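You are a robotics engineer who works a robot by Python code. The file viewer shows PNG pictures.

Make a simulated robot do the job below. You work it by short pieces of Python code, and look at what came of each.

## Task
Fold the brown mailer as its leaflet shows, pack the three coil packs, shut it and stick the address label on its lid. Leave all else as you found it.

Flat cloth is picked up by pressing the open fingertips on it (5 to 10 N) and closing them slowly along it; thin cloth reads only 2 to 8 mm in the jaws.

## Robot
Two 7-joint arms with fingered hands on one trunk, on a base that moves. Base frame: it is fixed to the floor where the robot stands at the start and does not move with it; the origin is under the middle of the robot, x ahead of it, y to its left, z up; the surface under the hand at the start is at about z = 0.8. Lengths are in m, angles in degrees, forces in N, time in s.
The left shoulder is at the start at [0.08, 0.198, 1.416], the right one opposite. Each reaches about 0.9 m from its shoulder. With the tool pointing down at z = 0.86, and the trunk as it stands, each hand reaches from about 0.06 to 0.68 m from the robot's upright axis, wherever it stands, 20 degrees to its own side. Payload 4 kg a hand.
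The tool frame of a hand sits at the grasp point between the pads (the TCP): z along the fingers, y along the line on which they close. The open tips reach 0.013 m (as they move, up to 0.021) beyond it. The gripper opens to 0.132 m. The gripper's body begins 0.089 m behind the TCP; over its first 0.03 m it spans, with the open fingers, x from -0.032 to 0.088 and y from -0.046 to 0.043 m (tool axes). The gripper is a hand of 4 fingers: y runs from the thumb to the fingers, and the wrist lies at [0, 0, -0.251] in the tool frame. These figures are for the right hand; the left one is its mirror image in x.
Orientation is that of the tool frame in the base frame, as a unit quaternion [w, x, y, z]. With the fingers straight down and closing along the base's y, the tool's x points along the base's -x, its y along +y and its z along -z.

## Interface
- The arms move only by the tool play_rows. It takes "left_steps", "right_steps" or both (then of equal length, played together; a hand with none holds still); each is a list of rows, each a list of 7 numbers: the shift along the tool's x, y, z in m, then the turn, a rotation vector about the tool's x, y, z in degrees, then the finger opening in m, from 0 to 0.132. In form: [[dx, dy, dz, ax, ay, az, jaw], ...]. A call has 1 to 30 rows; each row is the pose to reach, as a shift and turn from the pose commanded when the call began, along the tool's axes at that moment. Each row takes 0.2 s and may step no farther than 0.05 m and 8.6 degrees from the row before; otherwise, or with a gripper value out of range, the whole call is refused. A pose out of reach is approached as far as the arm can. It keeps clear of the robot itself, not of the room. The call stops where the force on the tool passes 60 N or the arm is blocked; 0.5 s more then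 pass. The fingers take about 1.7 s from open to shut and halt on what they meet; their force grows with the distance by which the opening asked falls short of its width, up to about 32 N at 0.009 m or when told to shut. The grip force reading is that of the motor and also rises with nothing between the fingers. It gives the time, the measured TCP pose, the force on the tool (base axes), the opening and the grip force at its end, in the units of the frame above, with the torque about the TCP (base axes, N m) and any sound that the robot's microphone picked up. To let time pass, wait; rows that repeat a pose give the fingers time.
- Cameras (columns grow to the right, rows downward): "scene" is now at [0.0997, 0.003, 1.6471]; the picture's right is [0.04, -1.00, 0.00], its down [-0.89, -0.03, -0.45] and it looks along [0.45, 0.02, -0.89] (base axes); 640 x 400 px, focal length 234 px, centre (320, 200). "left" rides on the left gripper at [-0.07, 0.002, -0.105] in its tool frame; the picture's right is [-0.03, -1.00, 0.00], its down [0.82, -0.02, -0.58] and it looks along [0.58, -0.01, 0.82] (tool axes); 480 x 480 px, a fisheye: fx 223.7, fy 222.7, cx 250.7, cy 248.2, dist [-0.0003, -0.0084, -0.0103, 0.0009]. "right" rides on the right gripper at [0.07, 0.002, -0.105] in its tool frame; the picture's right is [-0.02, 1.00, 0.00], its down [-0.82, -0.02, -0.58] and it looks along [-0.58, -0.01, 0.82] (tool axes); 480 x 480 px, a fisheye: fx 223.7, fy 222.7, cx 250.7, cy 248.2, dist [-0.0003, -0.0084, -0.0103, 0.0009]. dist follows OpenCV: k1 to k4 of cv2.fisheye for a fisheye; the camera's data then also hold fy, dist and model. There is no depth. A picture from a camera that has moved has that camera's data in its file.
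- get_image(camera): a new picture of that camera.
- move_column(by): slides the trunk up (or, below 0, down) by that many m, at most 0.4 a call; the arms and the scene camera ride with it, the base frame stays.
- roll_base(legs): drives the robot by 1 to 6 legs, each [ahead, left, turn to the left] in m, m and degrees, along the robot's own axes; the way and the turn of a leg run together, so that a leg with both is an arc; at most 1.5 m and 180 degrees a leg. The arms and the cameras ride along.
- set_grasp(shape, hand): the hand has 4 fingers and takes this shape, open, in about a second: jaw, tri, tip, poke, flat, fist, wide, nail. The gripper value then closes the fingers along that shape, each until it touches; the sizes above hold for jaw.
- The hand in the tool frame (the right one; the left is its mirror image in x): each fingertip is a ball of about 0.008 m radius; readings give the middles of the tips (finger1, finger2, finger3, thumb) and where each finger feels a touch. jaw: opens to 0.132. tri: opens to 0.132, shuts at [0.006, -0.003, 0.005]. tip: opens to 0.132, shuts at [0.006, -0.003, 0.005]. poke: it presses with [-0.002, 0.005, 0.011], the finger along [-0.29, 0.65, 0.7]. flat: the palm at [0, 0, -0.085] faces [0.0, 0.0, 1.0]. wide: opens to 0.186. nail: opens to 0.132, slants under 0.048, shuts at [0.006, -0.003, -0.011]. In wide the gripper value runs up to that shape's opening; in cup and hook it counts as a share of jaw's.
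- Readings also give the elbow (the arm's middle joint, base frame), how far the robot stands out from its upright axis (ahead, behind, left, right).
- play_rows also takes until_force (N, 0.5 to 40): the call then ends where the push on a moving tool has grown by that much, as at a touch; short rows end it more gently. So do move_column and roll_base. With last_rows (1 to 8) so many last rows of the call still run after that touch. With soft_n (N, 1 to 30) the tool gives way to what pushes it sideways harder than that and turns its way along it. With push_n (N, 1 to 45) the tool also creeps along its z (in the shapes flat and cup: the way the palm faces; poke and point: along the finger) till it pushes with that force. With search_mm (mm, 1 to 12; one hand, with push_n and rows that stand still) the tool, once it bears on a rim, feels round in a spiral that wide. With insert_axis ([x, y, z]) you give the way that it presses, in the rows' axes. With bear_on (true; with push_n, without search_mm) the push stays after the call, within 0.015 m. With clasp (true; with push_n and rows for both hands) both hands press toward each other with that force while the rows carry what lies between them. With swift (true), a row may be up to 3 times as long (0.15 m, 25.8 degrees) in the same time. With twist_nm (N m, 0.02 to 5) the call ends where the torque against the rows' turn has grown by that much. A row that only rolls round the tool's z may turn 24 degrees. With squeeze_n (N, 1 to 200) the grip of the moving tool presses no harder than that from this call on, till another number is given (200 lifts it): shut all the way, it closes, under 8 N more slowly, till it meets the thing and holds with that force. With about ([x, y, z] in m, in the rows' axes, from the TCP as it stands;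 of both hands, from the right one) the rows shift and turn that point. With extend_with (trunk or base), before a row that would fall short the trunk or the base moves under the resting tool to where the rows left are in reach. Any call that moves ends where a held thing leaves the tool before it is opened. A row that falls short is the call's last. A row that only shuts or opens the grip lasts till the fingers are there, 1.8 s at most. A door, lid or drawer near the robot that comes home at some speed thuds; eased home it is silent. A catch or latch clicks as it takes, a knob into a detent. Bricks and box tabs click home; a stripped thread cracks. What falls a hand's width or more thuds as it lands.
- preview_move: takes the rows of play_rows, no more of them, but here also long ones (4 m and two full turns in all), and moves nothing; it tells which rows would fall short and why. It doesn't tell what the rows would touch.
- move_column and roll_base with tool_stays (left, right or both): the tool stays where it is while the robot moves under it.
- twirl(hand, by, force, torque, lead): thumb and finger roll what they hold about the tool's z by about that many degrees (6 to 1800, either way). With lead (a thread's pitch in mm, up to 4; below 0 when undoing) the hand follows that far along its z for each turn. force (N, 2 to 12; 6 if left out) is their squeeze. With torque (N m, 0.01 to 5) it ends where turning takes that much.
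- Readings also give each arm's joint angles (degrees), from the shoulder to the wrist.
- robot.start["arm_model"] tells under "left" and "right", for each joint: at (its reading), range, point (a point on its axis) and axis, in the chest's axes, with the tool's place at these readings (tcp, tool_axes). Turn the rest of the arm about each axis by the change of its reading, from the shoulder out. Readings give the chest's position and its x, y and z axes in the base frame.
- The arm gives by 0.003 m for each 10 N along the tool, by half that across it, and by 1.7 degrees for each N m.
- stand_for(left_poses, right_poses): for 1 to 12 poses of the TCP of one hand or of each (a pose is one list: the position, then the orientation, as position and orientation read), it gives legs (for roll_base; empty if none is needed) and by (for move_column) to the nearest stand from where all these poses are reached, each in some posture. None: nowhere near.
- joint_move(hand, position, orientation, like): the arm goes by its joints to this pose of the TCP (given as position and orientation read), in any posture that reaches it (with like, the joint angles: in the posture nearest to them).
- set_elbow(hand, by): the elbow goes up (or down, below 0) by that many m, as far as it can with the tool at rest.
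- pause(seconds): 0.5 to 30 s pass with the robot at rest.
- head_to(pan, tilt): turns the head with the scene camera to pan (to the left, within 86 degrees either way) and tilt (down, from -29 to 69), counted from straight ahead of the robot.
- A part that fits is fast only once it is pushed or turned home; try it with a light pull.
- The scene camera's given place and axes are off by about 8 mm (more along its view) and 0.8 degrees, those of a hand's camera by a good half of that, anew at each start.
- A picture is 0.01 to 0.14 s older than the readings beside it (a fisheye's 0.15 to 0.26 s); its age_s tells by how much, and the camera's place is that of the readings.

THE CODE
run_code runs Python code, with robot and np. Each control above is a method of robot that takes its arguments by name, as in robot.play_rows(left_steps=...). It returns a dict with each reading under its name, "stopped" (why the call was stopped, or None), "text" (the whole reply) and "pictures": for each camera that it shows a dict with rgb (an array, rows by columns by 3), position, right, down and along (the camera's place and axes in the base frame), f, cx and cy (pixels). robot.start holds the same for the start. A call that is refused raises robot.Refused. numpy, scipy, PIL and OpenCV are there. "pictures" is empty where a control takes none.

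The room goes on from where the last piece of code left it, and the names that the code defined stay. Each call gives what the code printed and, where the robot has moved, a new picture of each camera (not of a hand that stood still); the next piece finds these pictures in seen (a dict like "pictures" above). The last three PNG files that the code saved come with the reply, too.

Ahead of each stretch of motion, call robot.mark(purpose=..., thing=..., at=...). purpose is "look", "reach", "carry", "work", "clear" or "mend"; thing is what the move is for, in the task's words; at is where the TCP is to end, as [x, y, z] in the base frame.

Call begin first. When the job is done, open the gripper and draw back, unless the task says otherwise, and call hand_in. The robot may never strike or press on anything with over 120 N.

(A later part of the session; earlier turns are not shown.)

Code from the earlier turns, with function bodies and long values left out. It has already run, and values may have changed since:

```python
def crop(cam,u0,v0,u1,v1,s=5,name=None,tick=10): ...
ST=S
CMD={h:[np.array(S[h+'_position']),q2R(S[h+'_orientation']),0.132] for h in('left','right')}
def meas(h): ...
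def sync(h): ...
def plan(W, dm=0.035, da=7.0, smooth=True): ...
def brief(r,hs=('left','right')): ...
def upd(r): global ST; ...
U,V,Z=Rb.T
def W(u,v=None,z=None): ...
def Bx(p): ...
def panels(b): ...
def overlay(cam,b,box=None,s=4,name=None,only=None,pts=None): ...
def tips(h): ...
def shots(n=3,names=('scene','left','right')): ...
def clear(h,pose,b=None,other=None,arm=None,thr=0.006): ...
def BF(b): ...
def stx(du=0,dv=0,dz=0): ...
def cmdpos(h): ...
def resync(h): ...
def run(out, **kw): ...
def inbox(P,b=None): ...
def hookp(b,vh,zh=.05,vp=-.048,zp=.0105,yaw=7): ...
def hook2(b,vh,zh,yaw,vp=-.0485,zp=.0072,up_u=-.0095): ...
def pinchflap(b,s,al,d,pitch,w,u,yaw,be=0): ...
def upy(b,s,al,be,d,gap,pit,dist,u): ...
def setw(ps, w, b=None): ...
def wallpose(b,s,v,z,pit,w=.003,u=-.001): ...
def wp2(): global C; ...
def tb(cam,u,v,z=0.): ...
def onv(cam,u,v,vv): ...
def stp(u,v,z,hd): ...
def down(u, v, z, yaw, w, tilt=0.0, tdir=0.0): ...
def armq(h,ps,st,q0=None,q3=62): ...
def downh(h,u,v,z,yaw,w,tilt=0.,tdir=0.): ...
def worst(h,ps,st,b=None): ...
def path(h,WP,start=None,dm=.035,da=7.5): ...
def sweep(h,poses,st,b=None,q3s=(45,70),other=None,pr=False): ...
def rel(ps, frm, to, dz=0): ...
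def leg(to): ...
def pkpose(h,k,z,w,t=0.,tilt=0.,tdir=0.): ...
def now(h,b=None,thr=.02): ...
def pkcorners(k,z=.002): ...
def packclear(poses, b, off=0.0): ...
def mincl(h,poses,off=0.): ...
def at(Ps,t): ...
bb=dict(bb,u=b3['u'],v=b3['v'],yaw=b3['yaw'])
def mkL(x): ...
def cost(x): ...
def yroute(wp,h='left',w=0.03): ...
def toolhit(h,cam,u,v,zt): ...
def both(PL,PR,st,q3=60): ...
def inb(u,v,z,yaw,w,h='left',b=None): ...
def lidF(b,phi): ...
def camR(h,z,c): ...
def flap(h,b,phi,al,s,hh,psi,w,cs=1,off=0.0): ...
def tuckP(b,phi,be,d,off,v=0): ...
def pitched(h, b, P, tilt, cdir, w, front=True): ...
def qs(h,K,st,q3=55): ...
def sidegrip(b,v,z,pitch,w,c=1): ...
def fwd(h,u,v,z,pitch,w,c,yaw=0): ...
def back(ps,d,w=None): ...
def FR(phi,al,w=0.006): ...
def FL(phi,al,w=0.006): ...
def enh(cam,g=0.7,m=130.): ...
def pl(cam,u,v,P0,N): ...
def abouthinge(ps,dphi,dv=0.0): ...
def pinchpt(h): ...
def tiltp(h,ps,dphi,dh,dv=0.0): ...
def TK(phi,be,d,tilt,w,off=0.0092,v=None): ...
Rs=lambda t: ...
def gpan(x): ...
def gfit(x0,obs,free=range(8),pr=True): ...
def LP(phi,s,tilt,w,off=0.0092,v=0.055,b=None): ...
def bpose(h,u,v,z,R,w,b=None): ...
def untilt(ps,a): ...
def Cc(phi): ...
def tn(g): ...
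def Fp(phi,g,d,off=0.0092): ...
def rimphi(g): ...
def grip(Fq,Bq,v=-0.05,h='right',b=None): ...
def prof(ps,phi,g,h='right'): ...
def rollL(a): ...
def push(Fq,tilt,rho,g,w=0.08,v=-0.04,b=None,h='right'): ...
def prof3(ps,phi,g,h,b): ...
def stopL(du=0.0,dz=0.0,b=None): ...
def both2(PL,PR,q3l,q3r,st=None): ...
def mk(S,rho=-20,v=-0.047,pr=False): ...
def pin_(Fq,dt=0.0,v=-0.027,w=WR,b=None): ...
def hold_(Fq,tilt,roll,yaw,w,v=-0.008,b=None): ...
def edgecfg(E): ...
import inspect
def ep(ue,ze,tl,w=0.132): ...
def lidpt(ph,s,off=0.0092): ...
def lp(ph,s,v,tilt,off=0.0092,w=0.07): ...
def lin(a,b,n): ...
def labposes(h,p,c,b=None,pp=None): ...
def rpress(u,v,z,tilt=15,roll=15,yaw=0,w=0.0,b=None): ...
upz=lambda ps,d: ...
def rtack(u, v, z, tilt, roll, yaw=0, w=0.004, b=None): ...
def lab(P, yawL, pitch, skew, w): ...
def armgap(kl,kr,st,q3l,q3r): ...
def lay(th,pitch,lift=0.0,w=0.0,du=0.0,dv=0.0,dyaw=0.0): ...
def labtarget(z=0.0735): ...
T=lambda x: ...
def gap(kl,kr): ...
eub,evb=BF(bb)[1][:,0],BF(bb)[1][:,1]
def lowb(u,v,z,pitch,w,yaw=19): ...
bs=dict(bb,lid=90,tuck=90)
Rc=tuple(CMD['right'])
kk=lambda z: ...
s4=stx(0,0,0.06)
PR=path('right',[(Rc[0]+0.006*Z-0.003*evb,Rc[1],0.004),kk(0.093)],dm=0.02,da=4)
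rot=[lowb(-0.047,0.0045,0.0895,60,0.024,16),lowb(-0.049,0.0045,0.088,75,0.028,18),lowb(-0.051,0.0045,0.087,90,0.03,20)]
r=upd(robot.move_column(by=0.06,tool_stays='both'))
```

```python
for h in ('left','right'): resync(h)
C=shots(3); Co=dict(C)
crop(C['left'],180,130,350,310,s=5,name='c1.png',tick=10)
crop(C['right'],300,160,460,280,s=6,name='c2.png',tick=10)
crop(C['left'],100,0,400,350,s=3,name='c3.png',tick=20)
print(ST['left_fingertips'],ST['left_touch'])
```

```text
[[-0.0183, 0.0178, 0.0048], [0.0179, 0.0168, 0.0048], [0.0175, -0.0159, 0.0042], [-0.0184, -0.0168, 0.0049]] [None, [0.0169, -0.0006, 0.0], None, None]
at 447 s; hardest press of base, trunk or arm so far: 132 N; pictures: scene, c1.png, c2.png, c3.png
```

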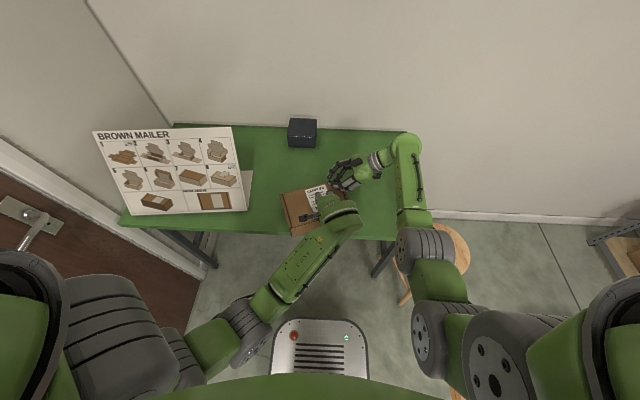

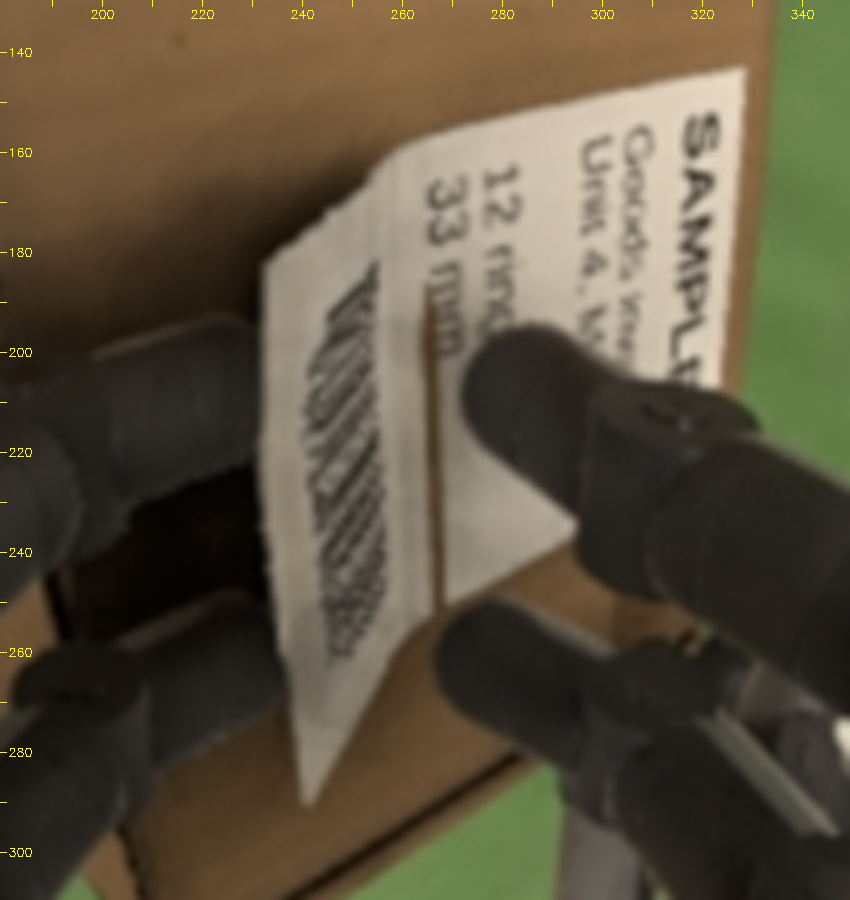

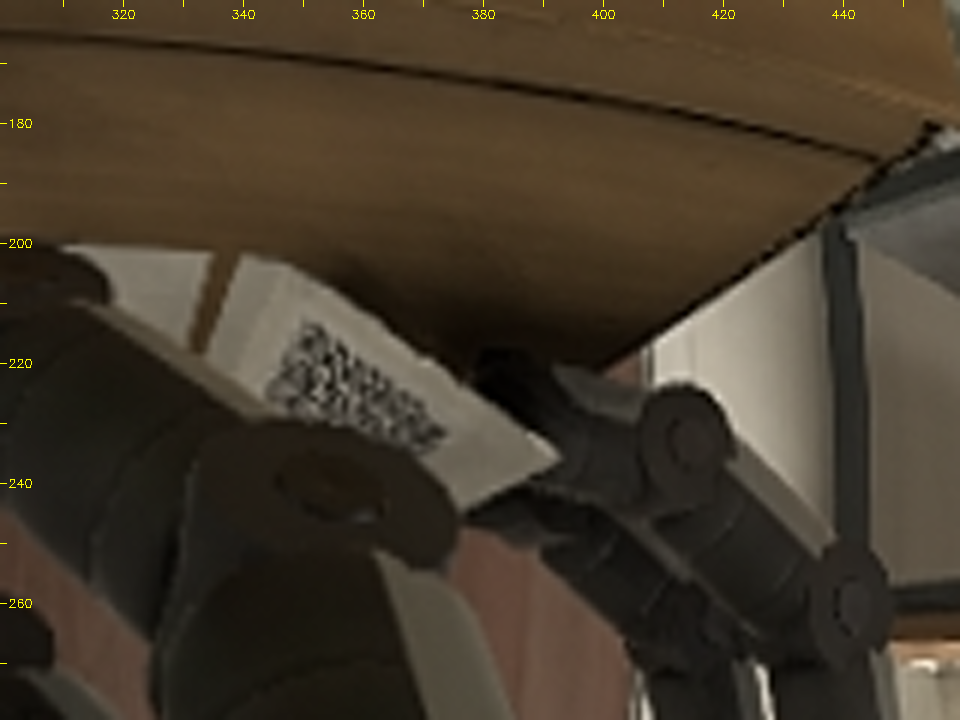

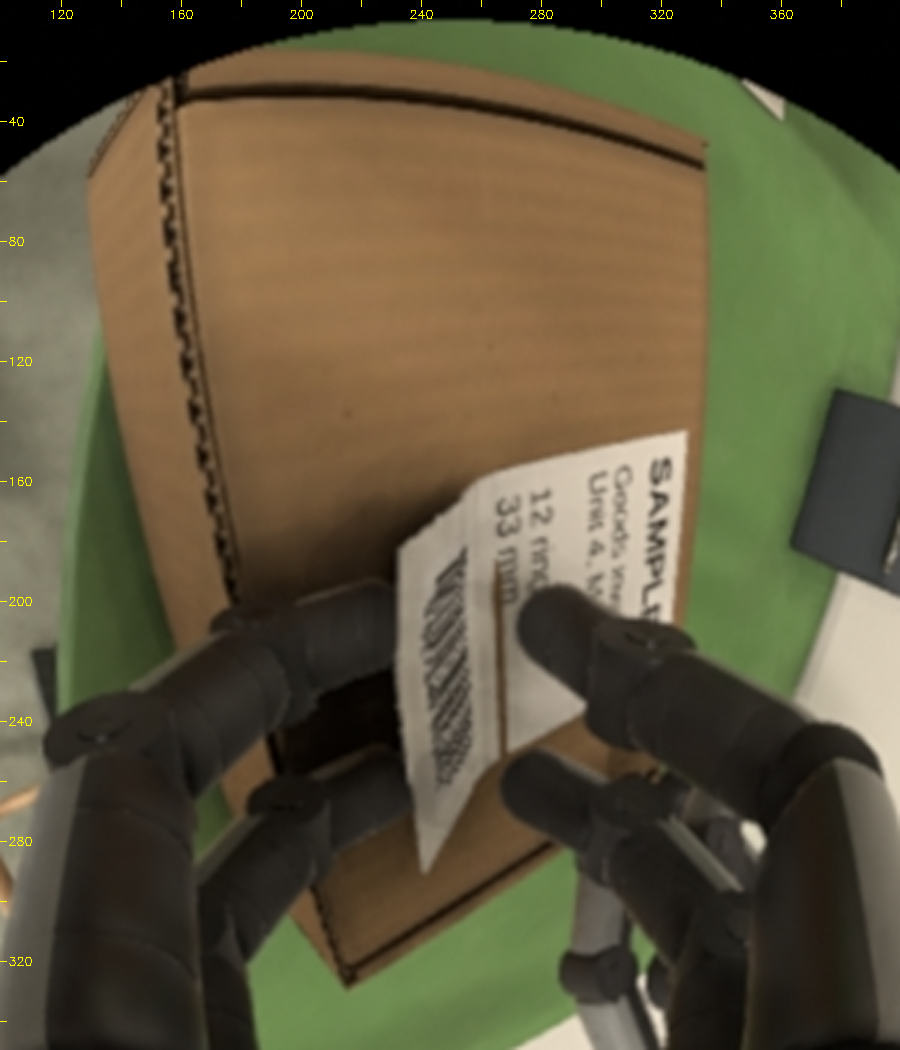

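```python
Lc=tuple(CMD['left']); Rc=tuple(CMD['right'])
print(inbox(Lc[0]+Lc[1]@np.array([-0.018,0.017,0.005])))
robot.mark(purpose='mend',thing="hold the mailer down beside the label",at=[float(x) for x in kk(0.078)[0]])
r=run({'right':lin(Rc,kk(0.0785),3)+[kk(0.0785)]})
l1=lowb(-0.055,0.005,0.0865,53,0.018,15); l2=lowb(-0.085,0.005,0.088,53,0.018,15)
PL=lin(Lc,l1,2)+lin(l1,l2,7)
robot.mark(purpose='mend',thing="slide the left fingers off the label's sticky end",at=[float(x) for x in l2[0]])
r=run({'left':PL},until_force=4)
print([inbox(t).round(4).tolist() for t in tips('left')]); print(r['left_fingertips'],r['right_wrist_force'])
C=shots(2)
crop(C['left'],140,60,400,340,s=3,name='c1.png',tick=20)
crop(C['right'],280,150,470,290,s=5,name='c2.png',tick=20)
```

```text
[-0.0492  0.0045  0.084 ]
t 448.0 stopped: None
  right p [0.4287 0.0395 0.9002] err [-1.7  0.9  5.1] 0.5 F [-3.1, 0.4, 8.1] T [-0.05, 0.09, -0.01] w 0.0036 g 0.1 q [   3.   14.   39.   38.   86. -113. -153.]
  * right_touch [[0.0236, 0.0072, 0.014], None, None, None]
  * right joints allow a turn about the tool's z of [340.0, -20.0]
  * hardest press of base, trunk or arm so far 132 N
  * stops so far 4
t 450.9 stopped: None
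  left p [0.2971 0.0259 0.9029] err [-0.4 -0.4  0.7] 0.5 F [0.0, 1.2, -0.4] T [-0.01, 0.0, 0.0] w 0.018 g 0.0 q [ -47.  -17.   36.   94.    5. -113.  -89.]
  * right_touch [[0.0238, 0.0074, 0.0146], None, None, None]
  * left joints allow a turn about the tool's z of [80.0, -260.0]
  * hardest press of base, trunk or arm so far 132 N
  * stops so far 4
[[-0.0861, 0.0052, 0.0882], [-0.0893, -0.0309, 0.089], [-0.0638, -0.0332, 0.1093], [-0.0587, 0.0024, 0.1091]]
[[-0.0183, 0.0178, 0.0048], [0.0179, 0.0168, 0.0048], [0.0175, -0.0159, 0.0042], [-0.0184, -0.0168, 0.0049]] [-2.6, 0.1, 9.5]
at 451 s; hardest press of base, trunk or arm so far: 132 N; pictures: scene, right, left, c1.png, c2.png
```

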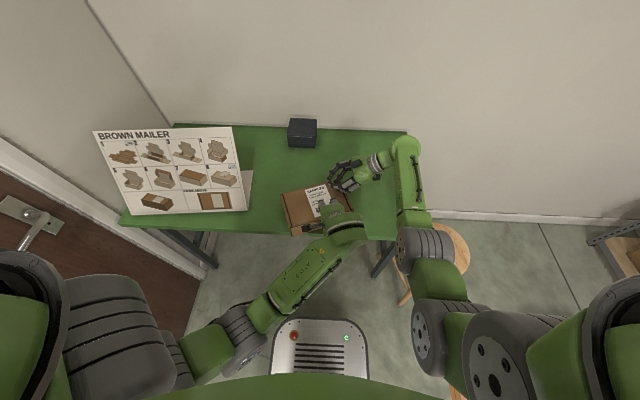

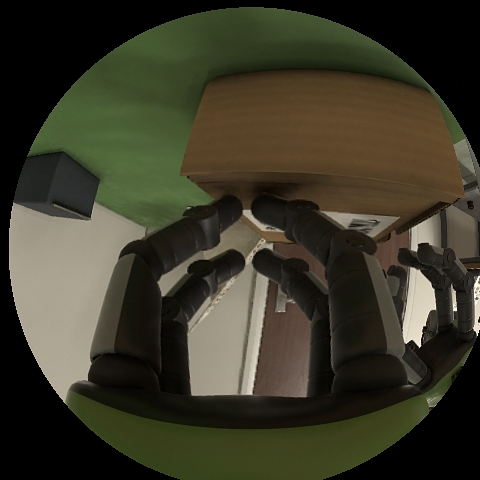

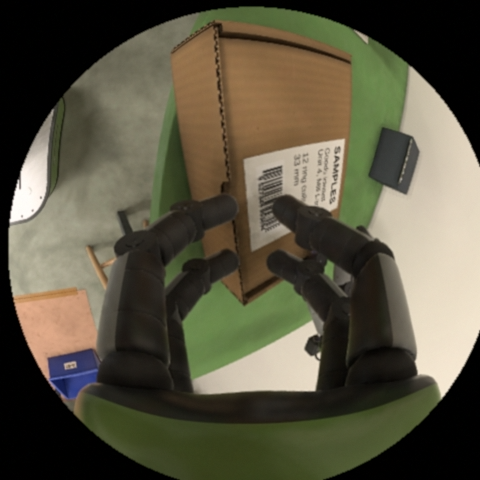

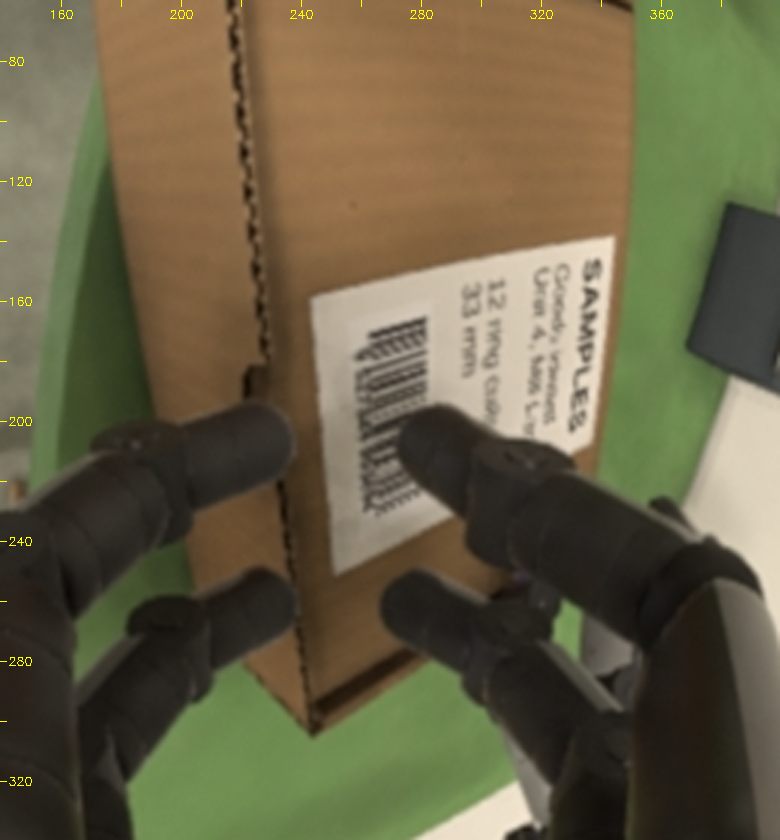

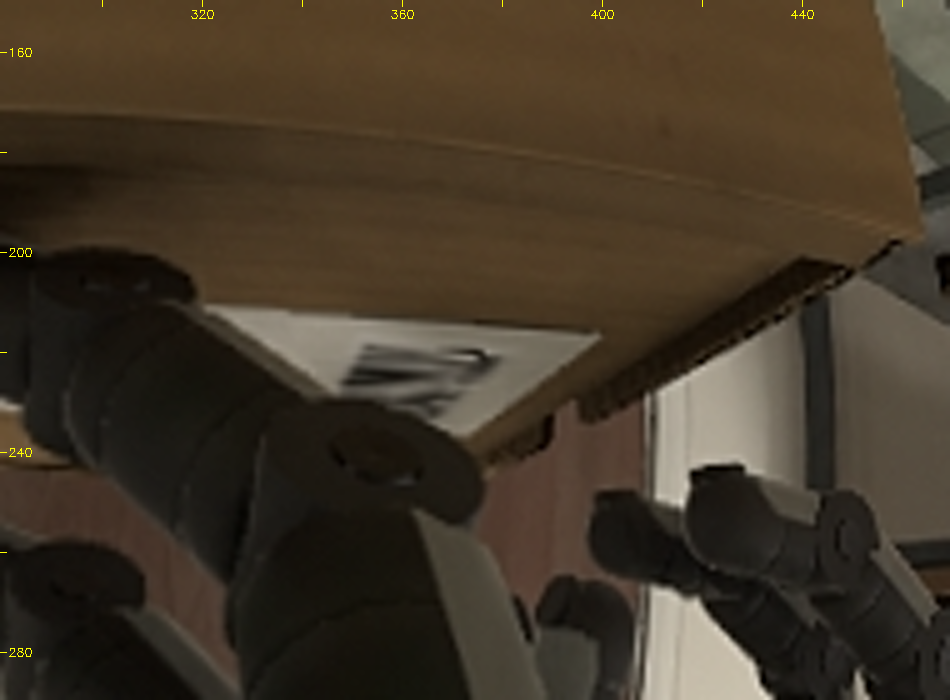

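```python
C=shots(4); Cp=dict(C); cl,cr,cs=C['left'],C['right'],C['scene']
crop(cl,160,10,370,170,s=5,name='c1.png',tick=10)
crop(cl,210,150,360,320,s=6,name='c2.png',tick=10)
crop(cs,272,170,362,245,s=11,name='c3.png',tick=10)
```

```text
at 451 s; hardest press of base, trunk or arm so far: 132 N; pictures: c1.png, c2.png, c3.png
```

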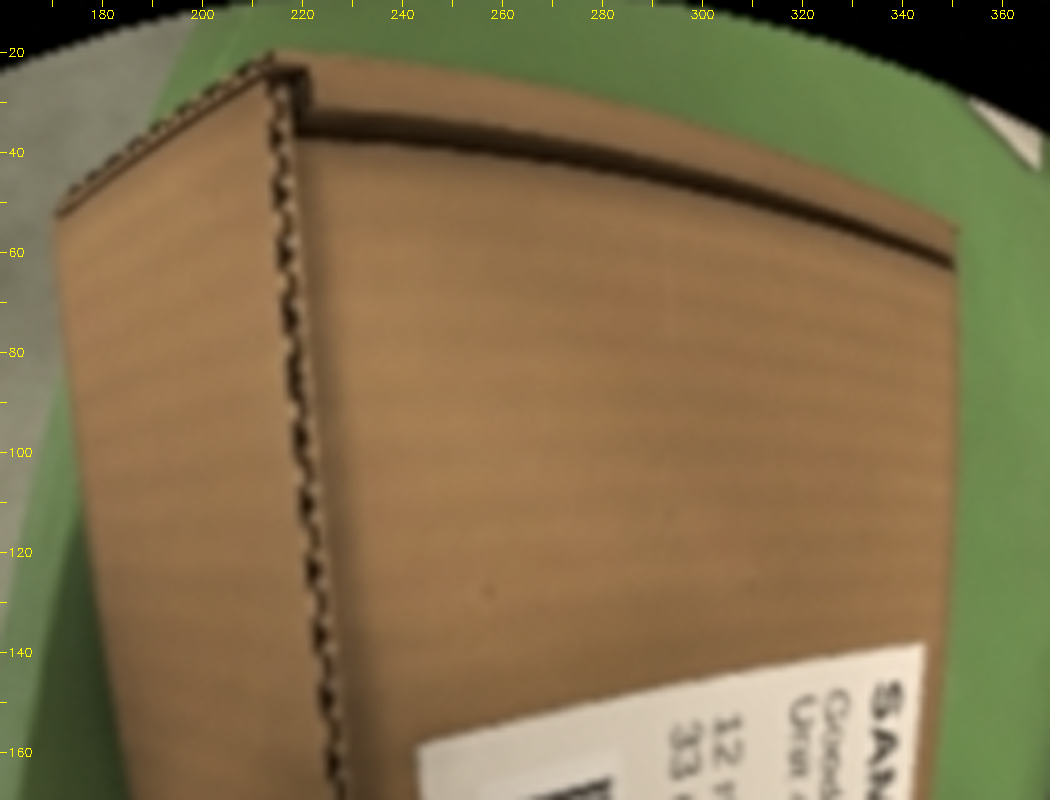

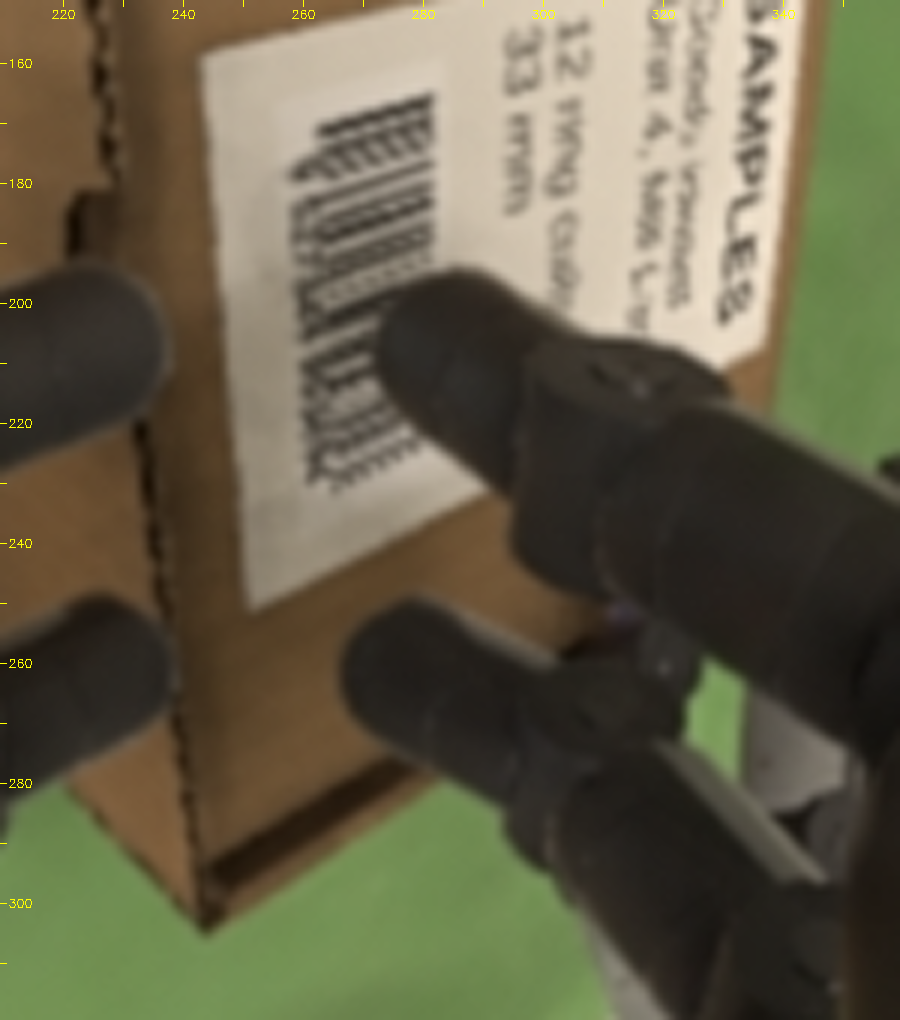

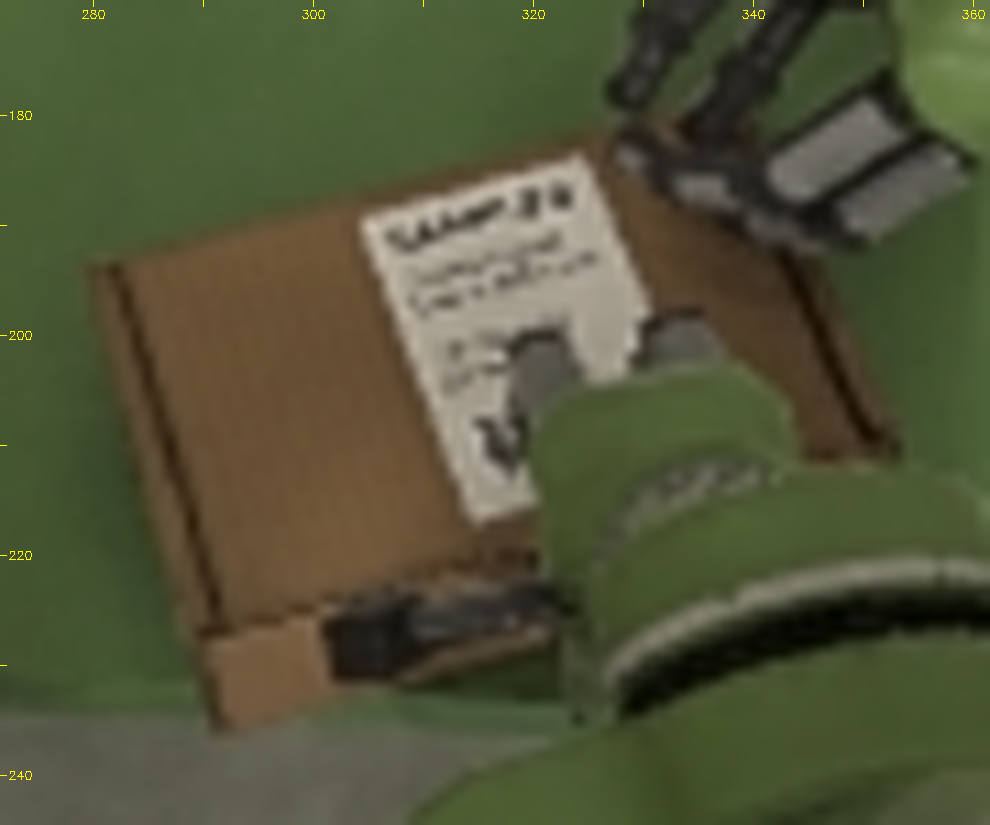

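```python
def onz(cam,uv,z,bias=(0,0)): return inbox(pl(cam,uv[0]+bias[0],uv[1]+bias[1],W(0,0,z),Z))[:2]
for cam_,bias,box_,lab_ in [(cl,(3,2),{'backL':(351.5,55),'frontL':(213.5,20),'frontR':(244,306)},{'NL':(243,158.5),'FL':(344.5,138),'NR':(251.3,251.7),'FR':(337,207.5)}),
                            (cs,(0,0),{'backL':(279.3,193.7),'frontL':(289,227.5),'frontR':(353.5,210.3)},{'NL':(314.8,217),'FL':(304.3,189.3),'FR':(324.4,183.6)})]:
    B={k:onz(cam_,v,0.076,bias) for k,v in box_.items()}; print({k:v.round(4).tolist() for k,v in B.items()})
    c0=(B['backL']+B['frontR'])/2; e_v=B['frontL']-B['frontR']; e_v/=np.linalg.norm(e_v); e_u=np.array([e_v[1],-e_v[0]])
    print('  centre',c0.round(4),'yaw off',np.degrees(np.arctan2(e_u[1],e_u[0])).round(1),{k:[round(float((onz(cam_,v,0.0735,bias)-c0)@e),4) for e in (e_u,e_v)] for k,v in lab_.items()})
```

```text
{'backL': [0.0676, 0.1089], 'frontL': [-0.0726, 0.1094], 'frontR': [-0.0731, -0.1093]}
  centre [-0.0027 -0.0002] yaw off -0.1 {'NL': [-0.0569, 0.0229], 'FL': [0.0638, 0.0219], 'NR': [-0.0557, -0.052], 'FR': [0.0667, -0.0577]}
{'backL': [0.0687, 0.1119], 'frontL': [-0.0675, 0.1124], 'frontR': [-0.0745, -0.1087]}
  centre [-0.0029  0.0016] yaw off -1.8 {'NL': [-0.0541, 0.0186], 'FL': [0.0629, 0.0237], 'FR': [0.0663, -0.0522]}
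at 451 s; hardest press of base, trunk or arm so far: 132 N; pictures: none, as the robot has not moved
```

```python
bb.update(u=bb['u']-0.0025,lid=91,tuck=89); F,R0=BF(bb); bs=dict(bb)
def four(u,v,z,w=0.04,pitch=89):
    _,R,_=fwd('left',0,0,0,pitch,w,1,bb['yaw']); return (F(u,v,z)-0.005*R[:,2],R,w)
A0=four(-0.019,-0.002,0.086); A1=four(0.029,-0.002,0.086); A2=four(0.029,-0.030,0.086); A3=four(-0.019,-0.030,0.086)
Rc=tuple(CMD['right'])
restR=rtack(0.03,-0.20,0.17,15,40,-12,0.08)
wl=[four(-0.055,-0.010,0.112,0.026,64),four(-0.026,-0.004,0.104,0.036,81),A0]
wr=[(Rc[0]+0.018*Z-0.008*evb,Rc[1],0.012),rtack(0.035,-0.15,0.135,13,45,-9,0.045),restR]
out=plan({'left':wl,'right':wr},dm=0.022,da=6); PL,PR=out['left'],out['right']
print(len(PL),both2(PL,PR,40,40)); sweep('left',PL+[A1,A2,A3],ST,bb,(36,50)); sweep('right',PR,ST,None,(36,55)); print(qs('left',[A0,A1,A2,A3],ST,42),[armgap(k,restR,ST,42,40) for k in (A2,A3)])
```

```text
8 ('45dm 44dm 43dd 53md 70mt 86pt 91cd 98cd', 15)
q3 36: q1 -43..-19 q2>=-11 q6>=-146 q7 -88..-76 e0.0 leaf 189@8 {'lid/tip': (5, 8)}
q3 50: q1 -43..-19 q2>=-19 q6>=-138 q7 -93..-82 e0.0 leaf 189@8 {'lid/tip': (5, 8)}
q3 36: q1 2..11 q2>=16 q6>=-131 q7 -151..-133 e0.0 leaf 296@0 {}
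q3 55: q1 2..11 q2>=12 q6>=-123 q7 -161..-142 e0.0 leaf 296@0 {}
-22 4 42 64 55 -143 -80 | -19 12 41 52 49 -134 -90 | -21 16 41 46 46 -130 -90 | -25 8 42 58 52 -138 -81 [(174, 78), (168, 72)]
at 451 s; hardest press of base, trunk or arm so far: 132 N; pictures: none, as the robot has not moved
```

```python
A0=four(-0.021,-0.004,0.0855); A1=four(0.029,-0.004,0.0855)
wl[-1]=A0
out=plan({'left':wl,'right':wr},dm=0.022,da=6); PL,PR=out['left'],out['right']
robot.mark(purpose='reach',thing="address label, to rub it down",at=[float(x) for x in A0[0]])
r=run({'left':PL,'right':PR})
if not r['stopped']:
    robot.mark(purpose='work',thing="rub the address label down",at=[float(x) for x in A1[0]])
    r=run({'left':[A0]*4+lin(A0,A1,6)},push_n=12)
    resync('left')
print([inbox(t).round(4).tolist() for t in tips('left')])
C=shots(2)
overlay(C['right'],bb,s=2,name='c1.png',only=['front','lid','oR'])
overlay(C['left'],bb,s=2,name='c2.png',only=['front','lid','oL'])
```

```text
t 453.2 stopped: None
  left p [0.3338 0.0652 0.891 ] err [-1.  -0.3  0.5] 0.1 F [0.2, -0.1, -0.4] T [-0.01, 0.0, -0.01] w 0.039 g 0.0 q [ -24.    2.   47.   61.   54. -141.  -81.]
  right p [ 0.4816 -0.0564  0.9844] err [-1.5  0.8 -0.9] 0.1 F [-0.6, 0.0, -0.2] T [-0.02, 0.03, 0.01] w 0.0797 g 0.1 q [  12.   12.   53.   42.   88. -126. -140.]
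  * left joints allow a turn about the tool's z of [100.0, -270.0]
  * right joints allow a turn about the tool's z of [330.0, -40.0]
  * hardest press of base, trunk or arm so far 132 N
  * stops so far 4
t 455.7 stopped: None
  left p [0.3774 0.0931 0.887 ] err [ 1.4 -0.8 -3.5] 0.7 F [-3.7, -2.6, 10.4] T [0.05, -0.17, 0.0] w 0.039 g 0.1 q [ -20.   13.   39.   56.   49. -135.  -90.]
  * left_touch [None, [0.0171, 0.0264, 0.0143], [0.0181, -0.0264, 0.0145], [-0.0198, -0.0291, 0.0139]]
  * left joints allow a turn about the tool's z of [90.0, -270.0]
  * hardest press of base, trunk or arm so far 132 N
  * stops so far 4
[[0.0032, 0.0123, 0.0811], [0.0014, -0.0232, 0.0814], [0.0577, -0.024, 0.0828], [0.0568, 0.0126, 0.0824]]
at 456 s; hardest press of base, trunk or arm so far: 132 N; pictures: scene, right, left, c1.png, c2.png
```

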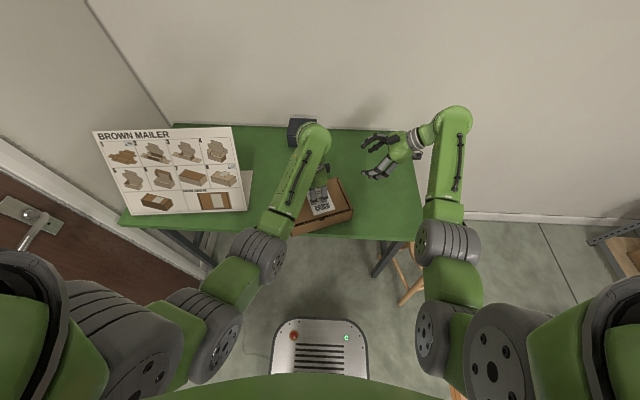

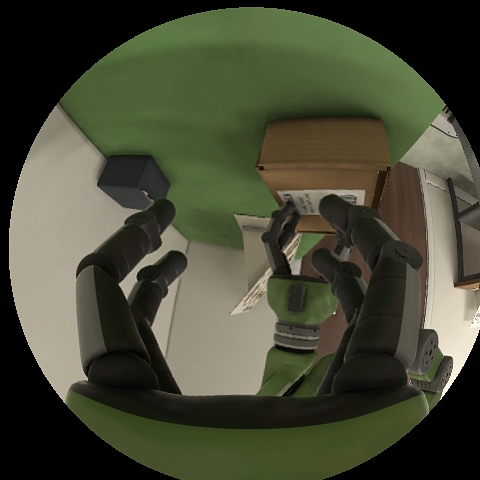

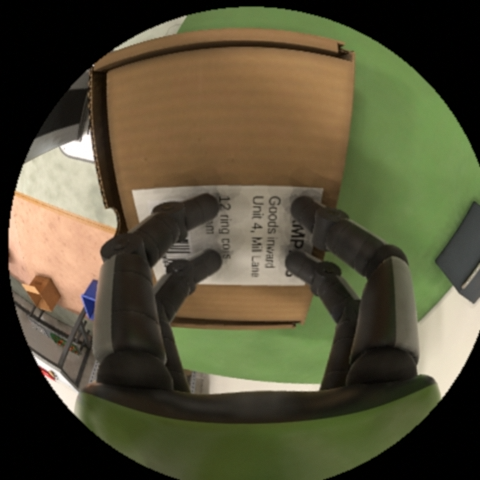

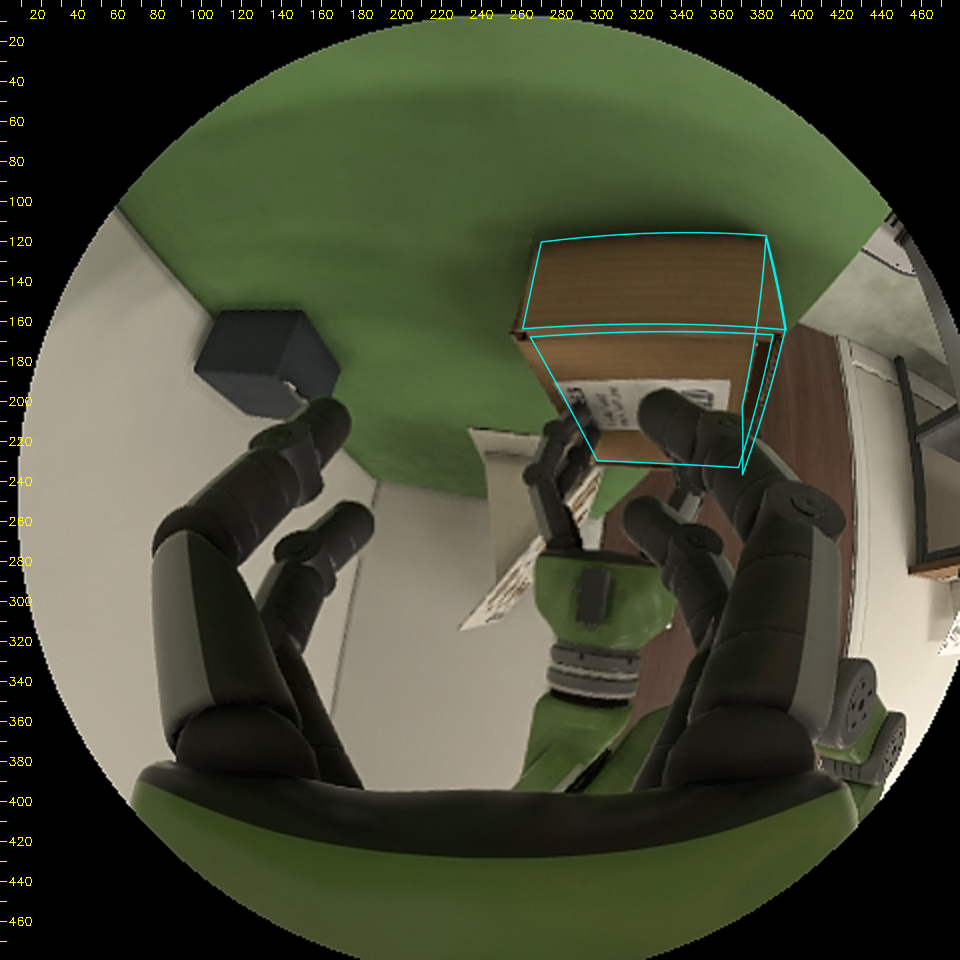

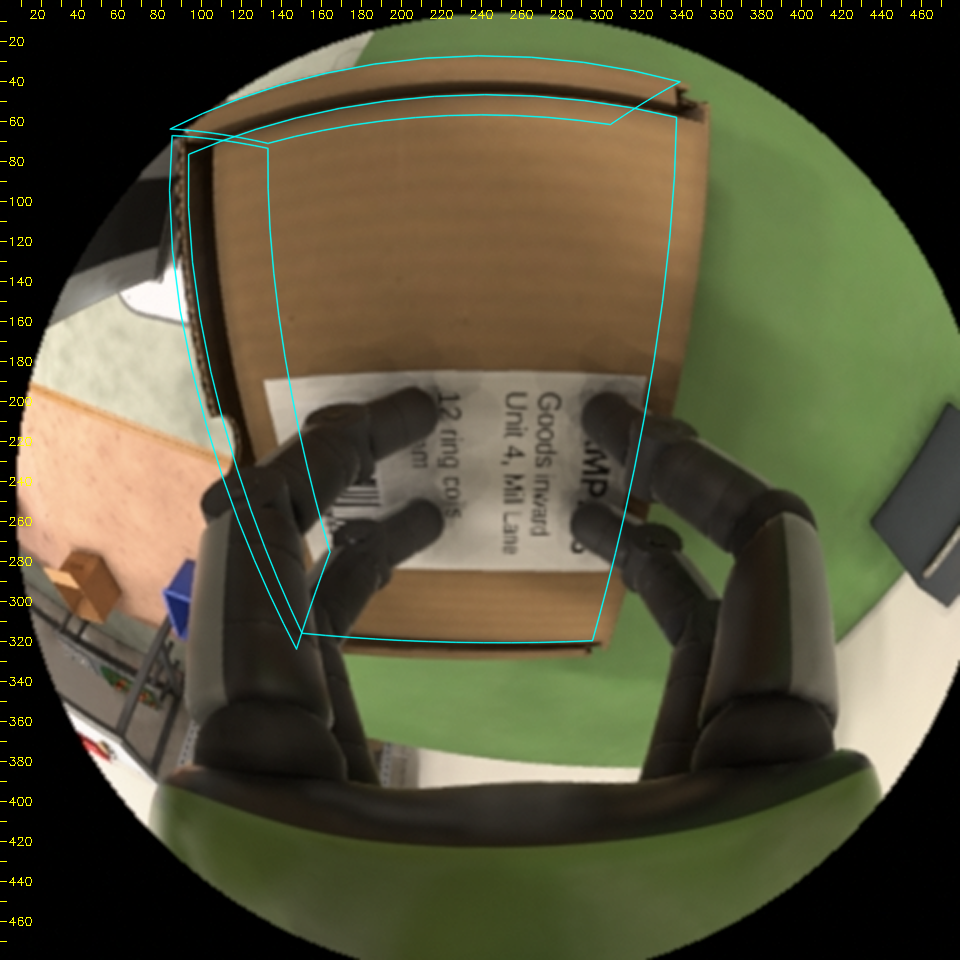

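```python
C=shots(3)
crop(C['left'],300,20,380,100,s=10,name='c1.png',tick=10)
crop(C['right'],240,105,410,245,s=6,name='c2.png',tick=10)
crop(C['left'],70,40,190,260,s=4,name='c3.png',tick=10)
print(inbox(CMD['left'][0]),inbox(meas('left')[0]))
```

```text
[ 0.0285 -0.0031  0.0808] [ 0.0296 -0.0055  0.087 ]
at 456 s; hardest press of base, trunk or arm so far: 132 N; pictures: c1.png, c2.png, c3.png
```

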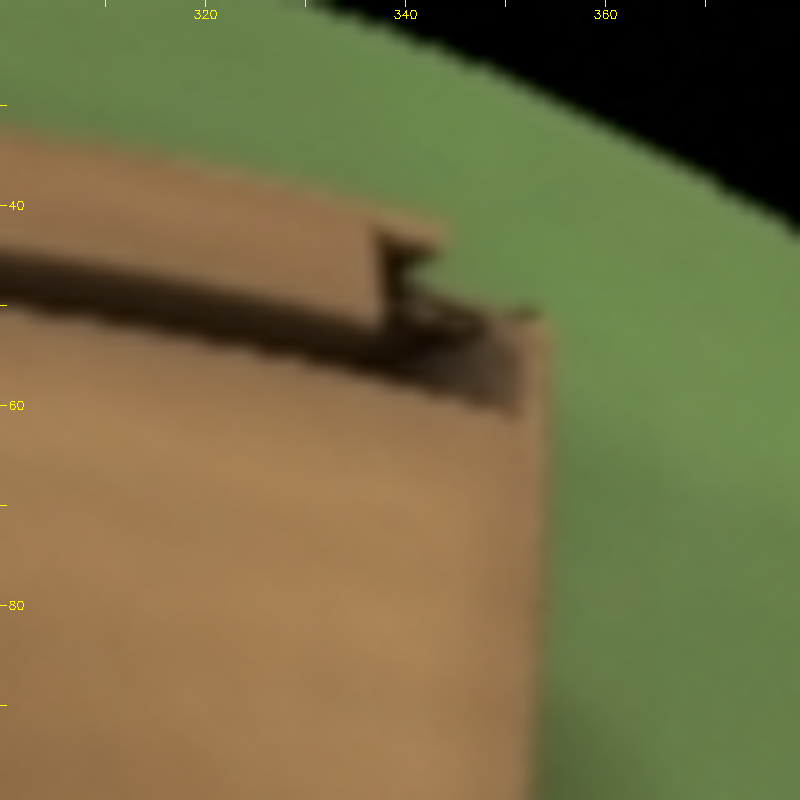

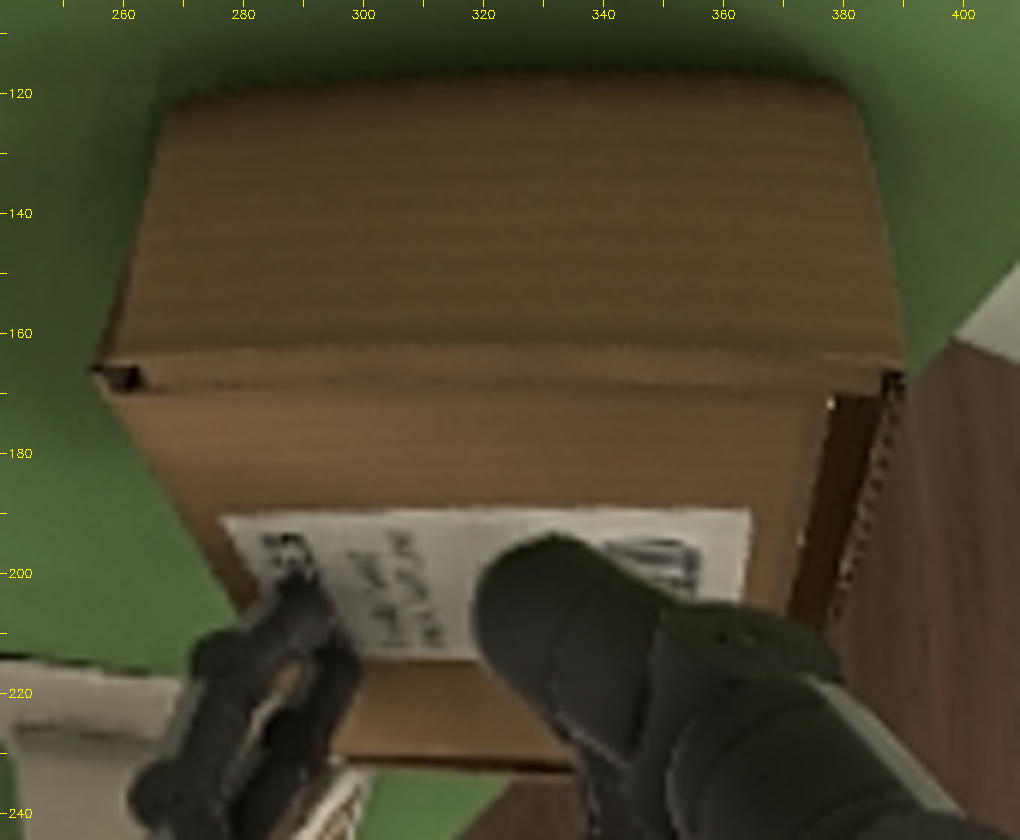

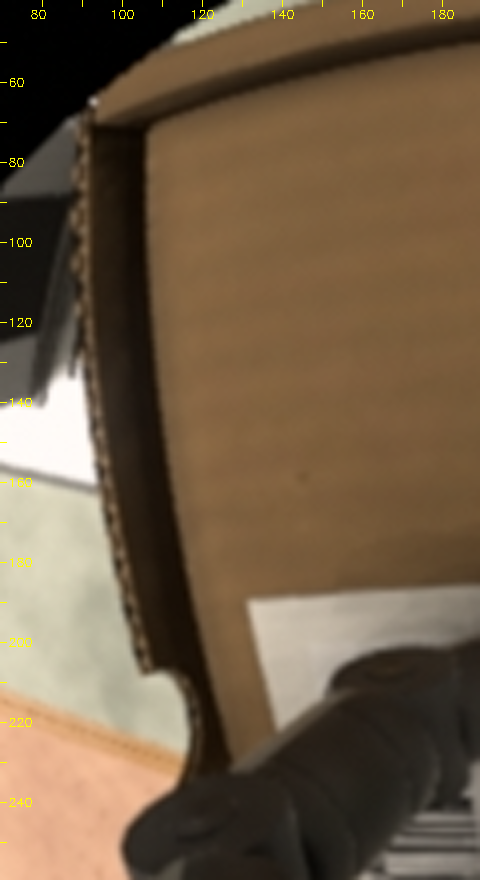

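```python
Lc=tuple(CMD['left']); sh=lambda du,dv:(Lc[0]+du*eub+dv*evb,Lc[1],Lc[2])
PL=path('left',[sh(0.002,-0.016),sh(-0.008,-0.023),sh(-0.05,-0.023)],dm=0.009)
robot.mark(purpose='work',thing="rub the address label down",at=[float(x) for x in PL[-1][0]])
r=run({'left':PL+[PL[-1]]},push_n=12); resync('left')
print([inbox(t).round(4).tolist() for t in tips('left')])
C=shots(3)
overlay(C['right'],bb,box=(240,105,410,245),s=6,name='c1.png',only=[])
overlay(C['left'],bb,s=2,name='c2.png',only=['front','lid','oL'])
```

```text
t 458.0 stopped: None
  left p [0.3509 0.046  0.8844] err [ 3.8 -1.1  3.6] 0.4 F [1.5, 1.2, 11.1] T [0.03, -0.27, 0.04] w 0.0403 g 0.0 q [ -26.    6.   44.   58.   50. -136.  -83.]
  * left_touch [[-0.0202, 0.03, 0.0154], None, [0.0172, -0.031, 0.0138], None]
  * left joints allow a turn about the tool's z of [100.0, -270.0]
  * hardest press of base, trunk or arm so far 132 N
  * stops so far 4
[[-0.048, -0.0119, 0.0785], [-0.0492, -0.0473, 0.0777], [0.0121, -0.0477, 0.0806], [0.0057, -0.0114, 0.0801]]
at 458 s; hardest press of base, trunk or arm so far: 132 N; pictures: scene, left, c1.png, c2.png
```

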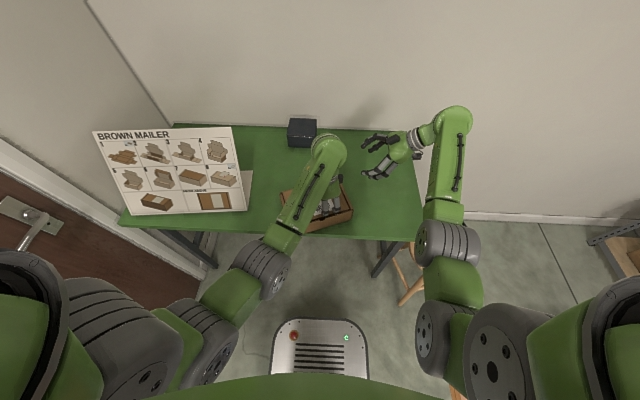

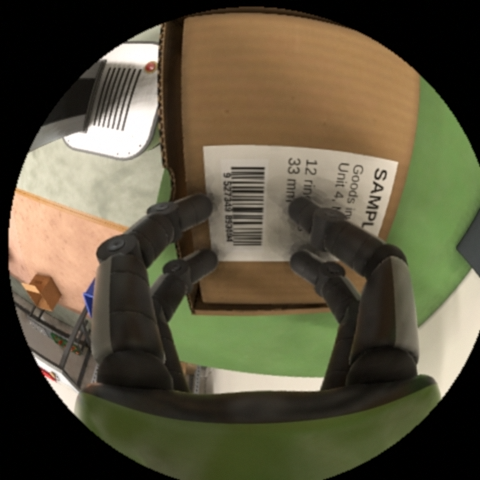

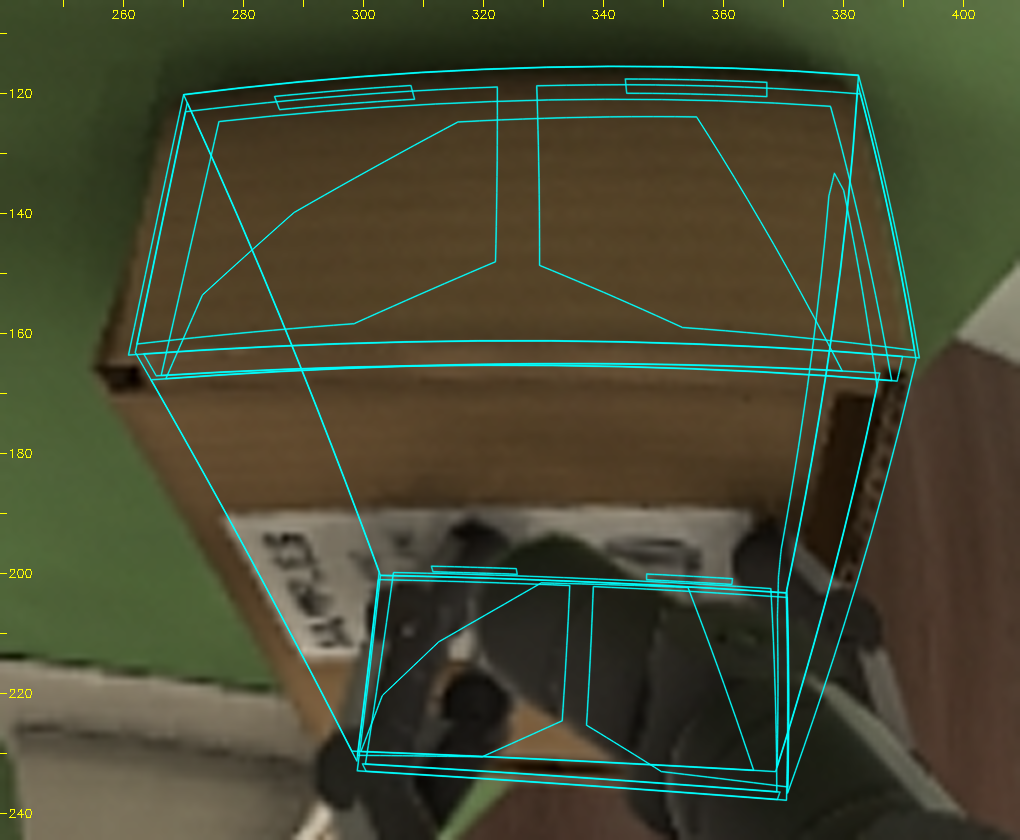

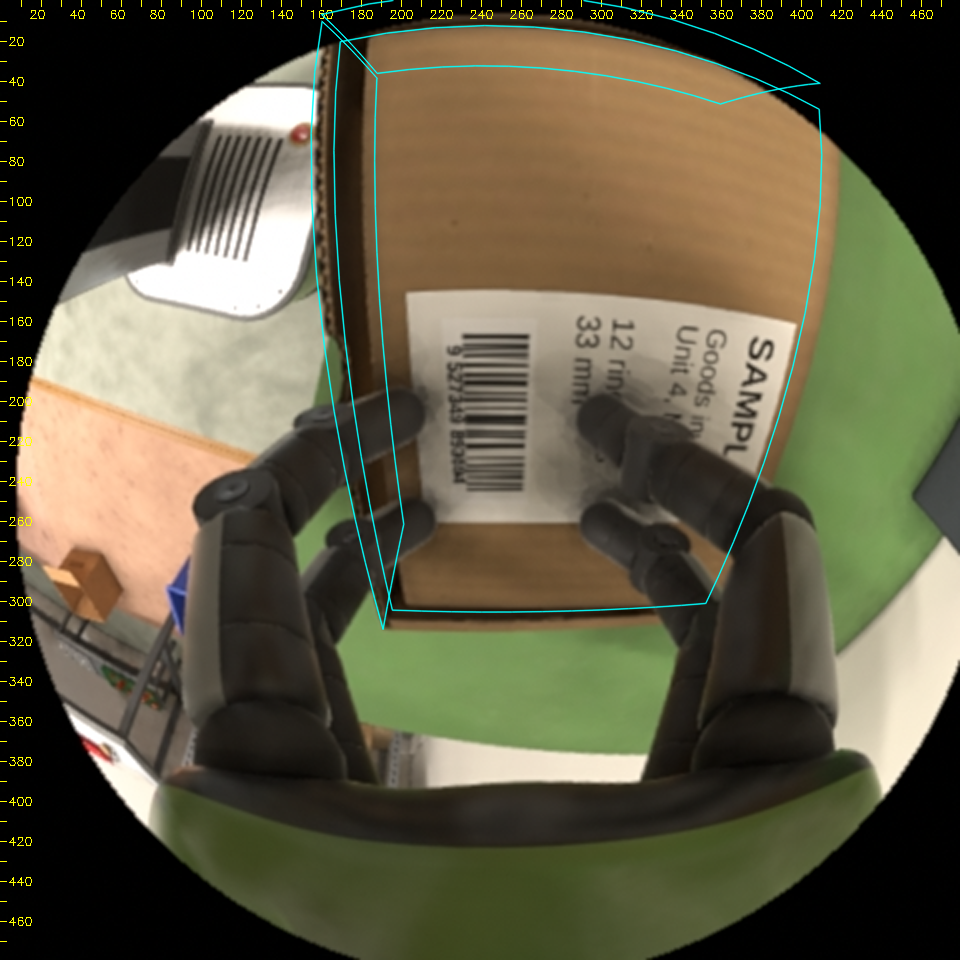

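```python
bb.update(u=bb['u']+0.0035*np.cos(np.radians(21)),v=bb['v']+0.0035*np.sin(np.radians(21))); F,R0=BF(bb)
def strad(u,v,zt,w,b=None):
    b=b or bb; F_,_=BF(b); _,R,_=fwd('left',0,0,0,90,w,1,b['yaw']); return (F_(u,v,zt),R,w)
Lc=tuple(CMD['left'])
S_up=strad(0.003,0.036,0.108,0.132); S_dn=strad(0.003,0.036,0.062,0.172)
PL=path('left',[(Lc[0]+0.02*Z,Lc[1],0.05),S_up],dm=0.018)
b3=dict(bb,u=bb['u']+0.045,v=bb['v']+0.005,yaw=12)
sweep('left',PL+[S_dn,strad(0,0.036,0.062,0.143),strad(0,0.036,0.062,0.143,b3)],ST,None,(40,50))
print(clear('left',S_dn,bb,thr=0.015),clear('left',strad(0,0.036,0.062,0.145),bb,thr=0.006))
print('corners after',Bx(np.array(panels(b3)['base'])).round(3).tolist())
robot.mark(purpose='mend',thing="grip the mailer front to back to square its back wall",at=[float(x) for x in S_dn[0]])
r=run({'left':PL})
C=shots(2); crop(C['right'],240,105,410,245,s=6,name='c1.png',tick=10); overlay(C['left'],bb,s=2,name='c2.png',only=['front','lid','oL'])
```

```text
q3 40: q1 -25..-14 q2>=3 q6>=-154 q7 -107..-75 e0.0 leaf 139@8 {}
q3 50: q1 -25..-14 q2>=0 q6>=-147 q7 -111..-80 e0.0 leaf 139@8 {}
['front/dist 8', 'back/dist 14', 'lid/dist 14', 'tuck/dist 14'] ['front/dist -1', 'back/dist -0', 'lid/dist -0', 'tuck/dist 5']
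corners after [[-0.025, 0.003, 0.002], [0.112, 0.032, 0.002], [0.065, 0.251, 0.002], [-0.072, 0.221, 0.002]]
t 460.4 stopped: None
  left p [0.3374 0.1127 0.9078] err [ 2.6 -1.3 -0.2] 0.7 F [0.3, 0.0, 0.5] T [-0.01, 0.01, -0.02] w 0.1318 g 0.1 q [ -17.    2.   52.   57.   59. -146.  -83.]
  * left joints allow a turn about the tool's z of [100.0, -270.0]
  * hardest press of base, trunk or arm so far 132 N
  * stops so far 4
at 460 s; hardest press of base, trunk or arm so far: 132 N; pictures: scene, left, c1.png, c2.png
```

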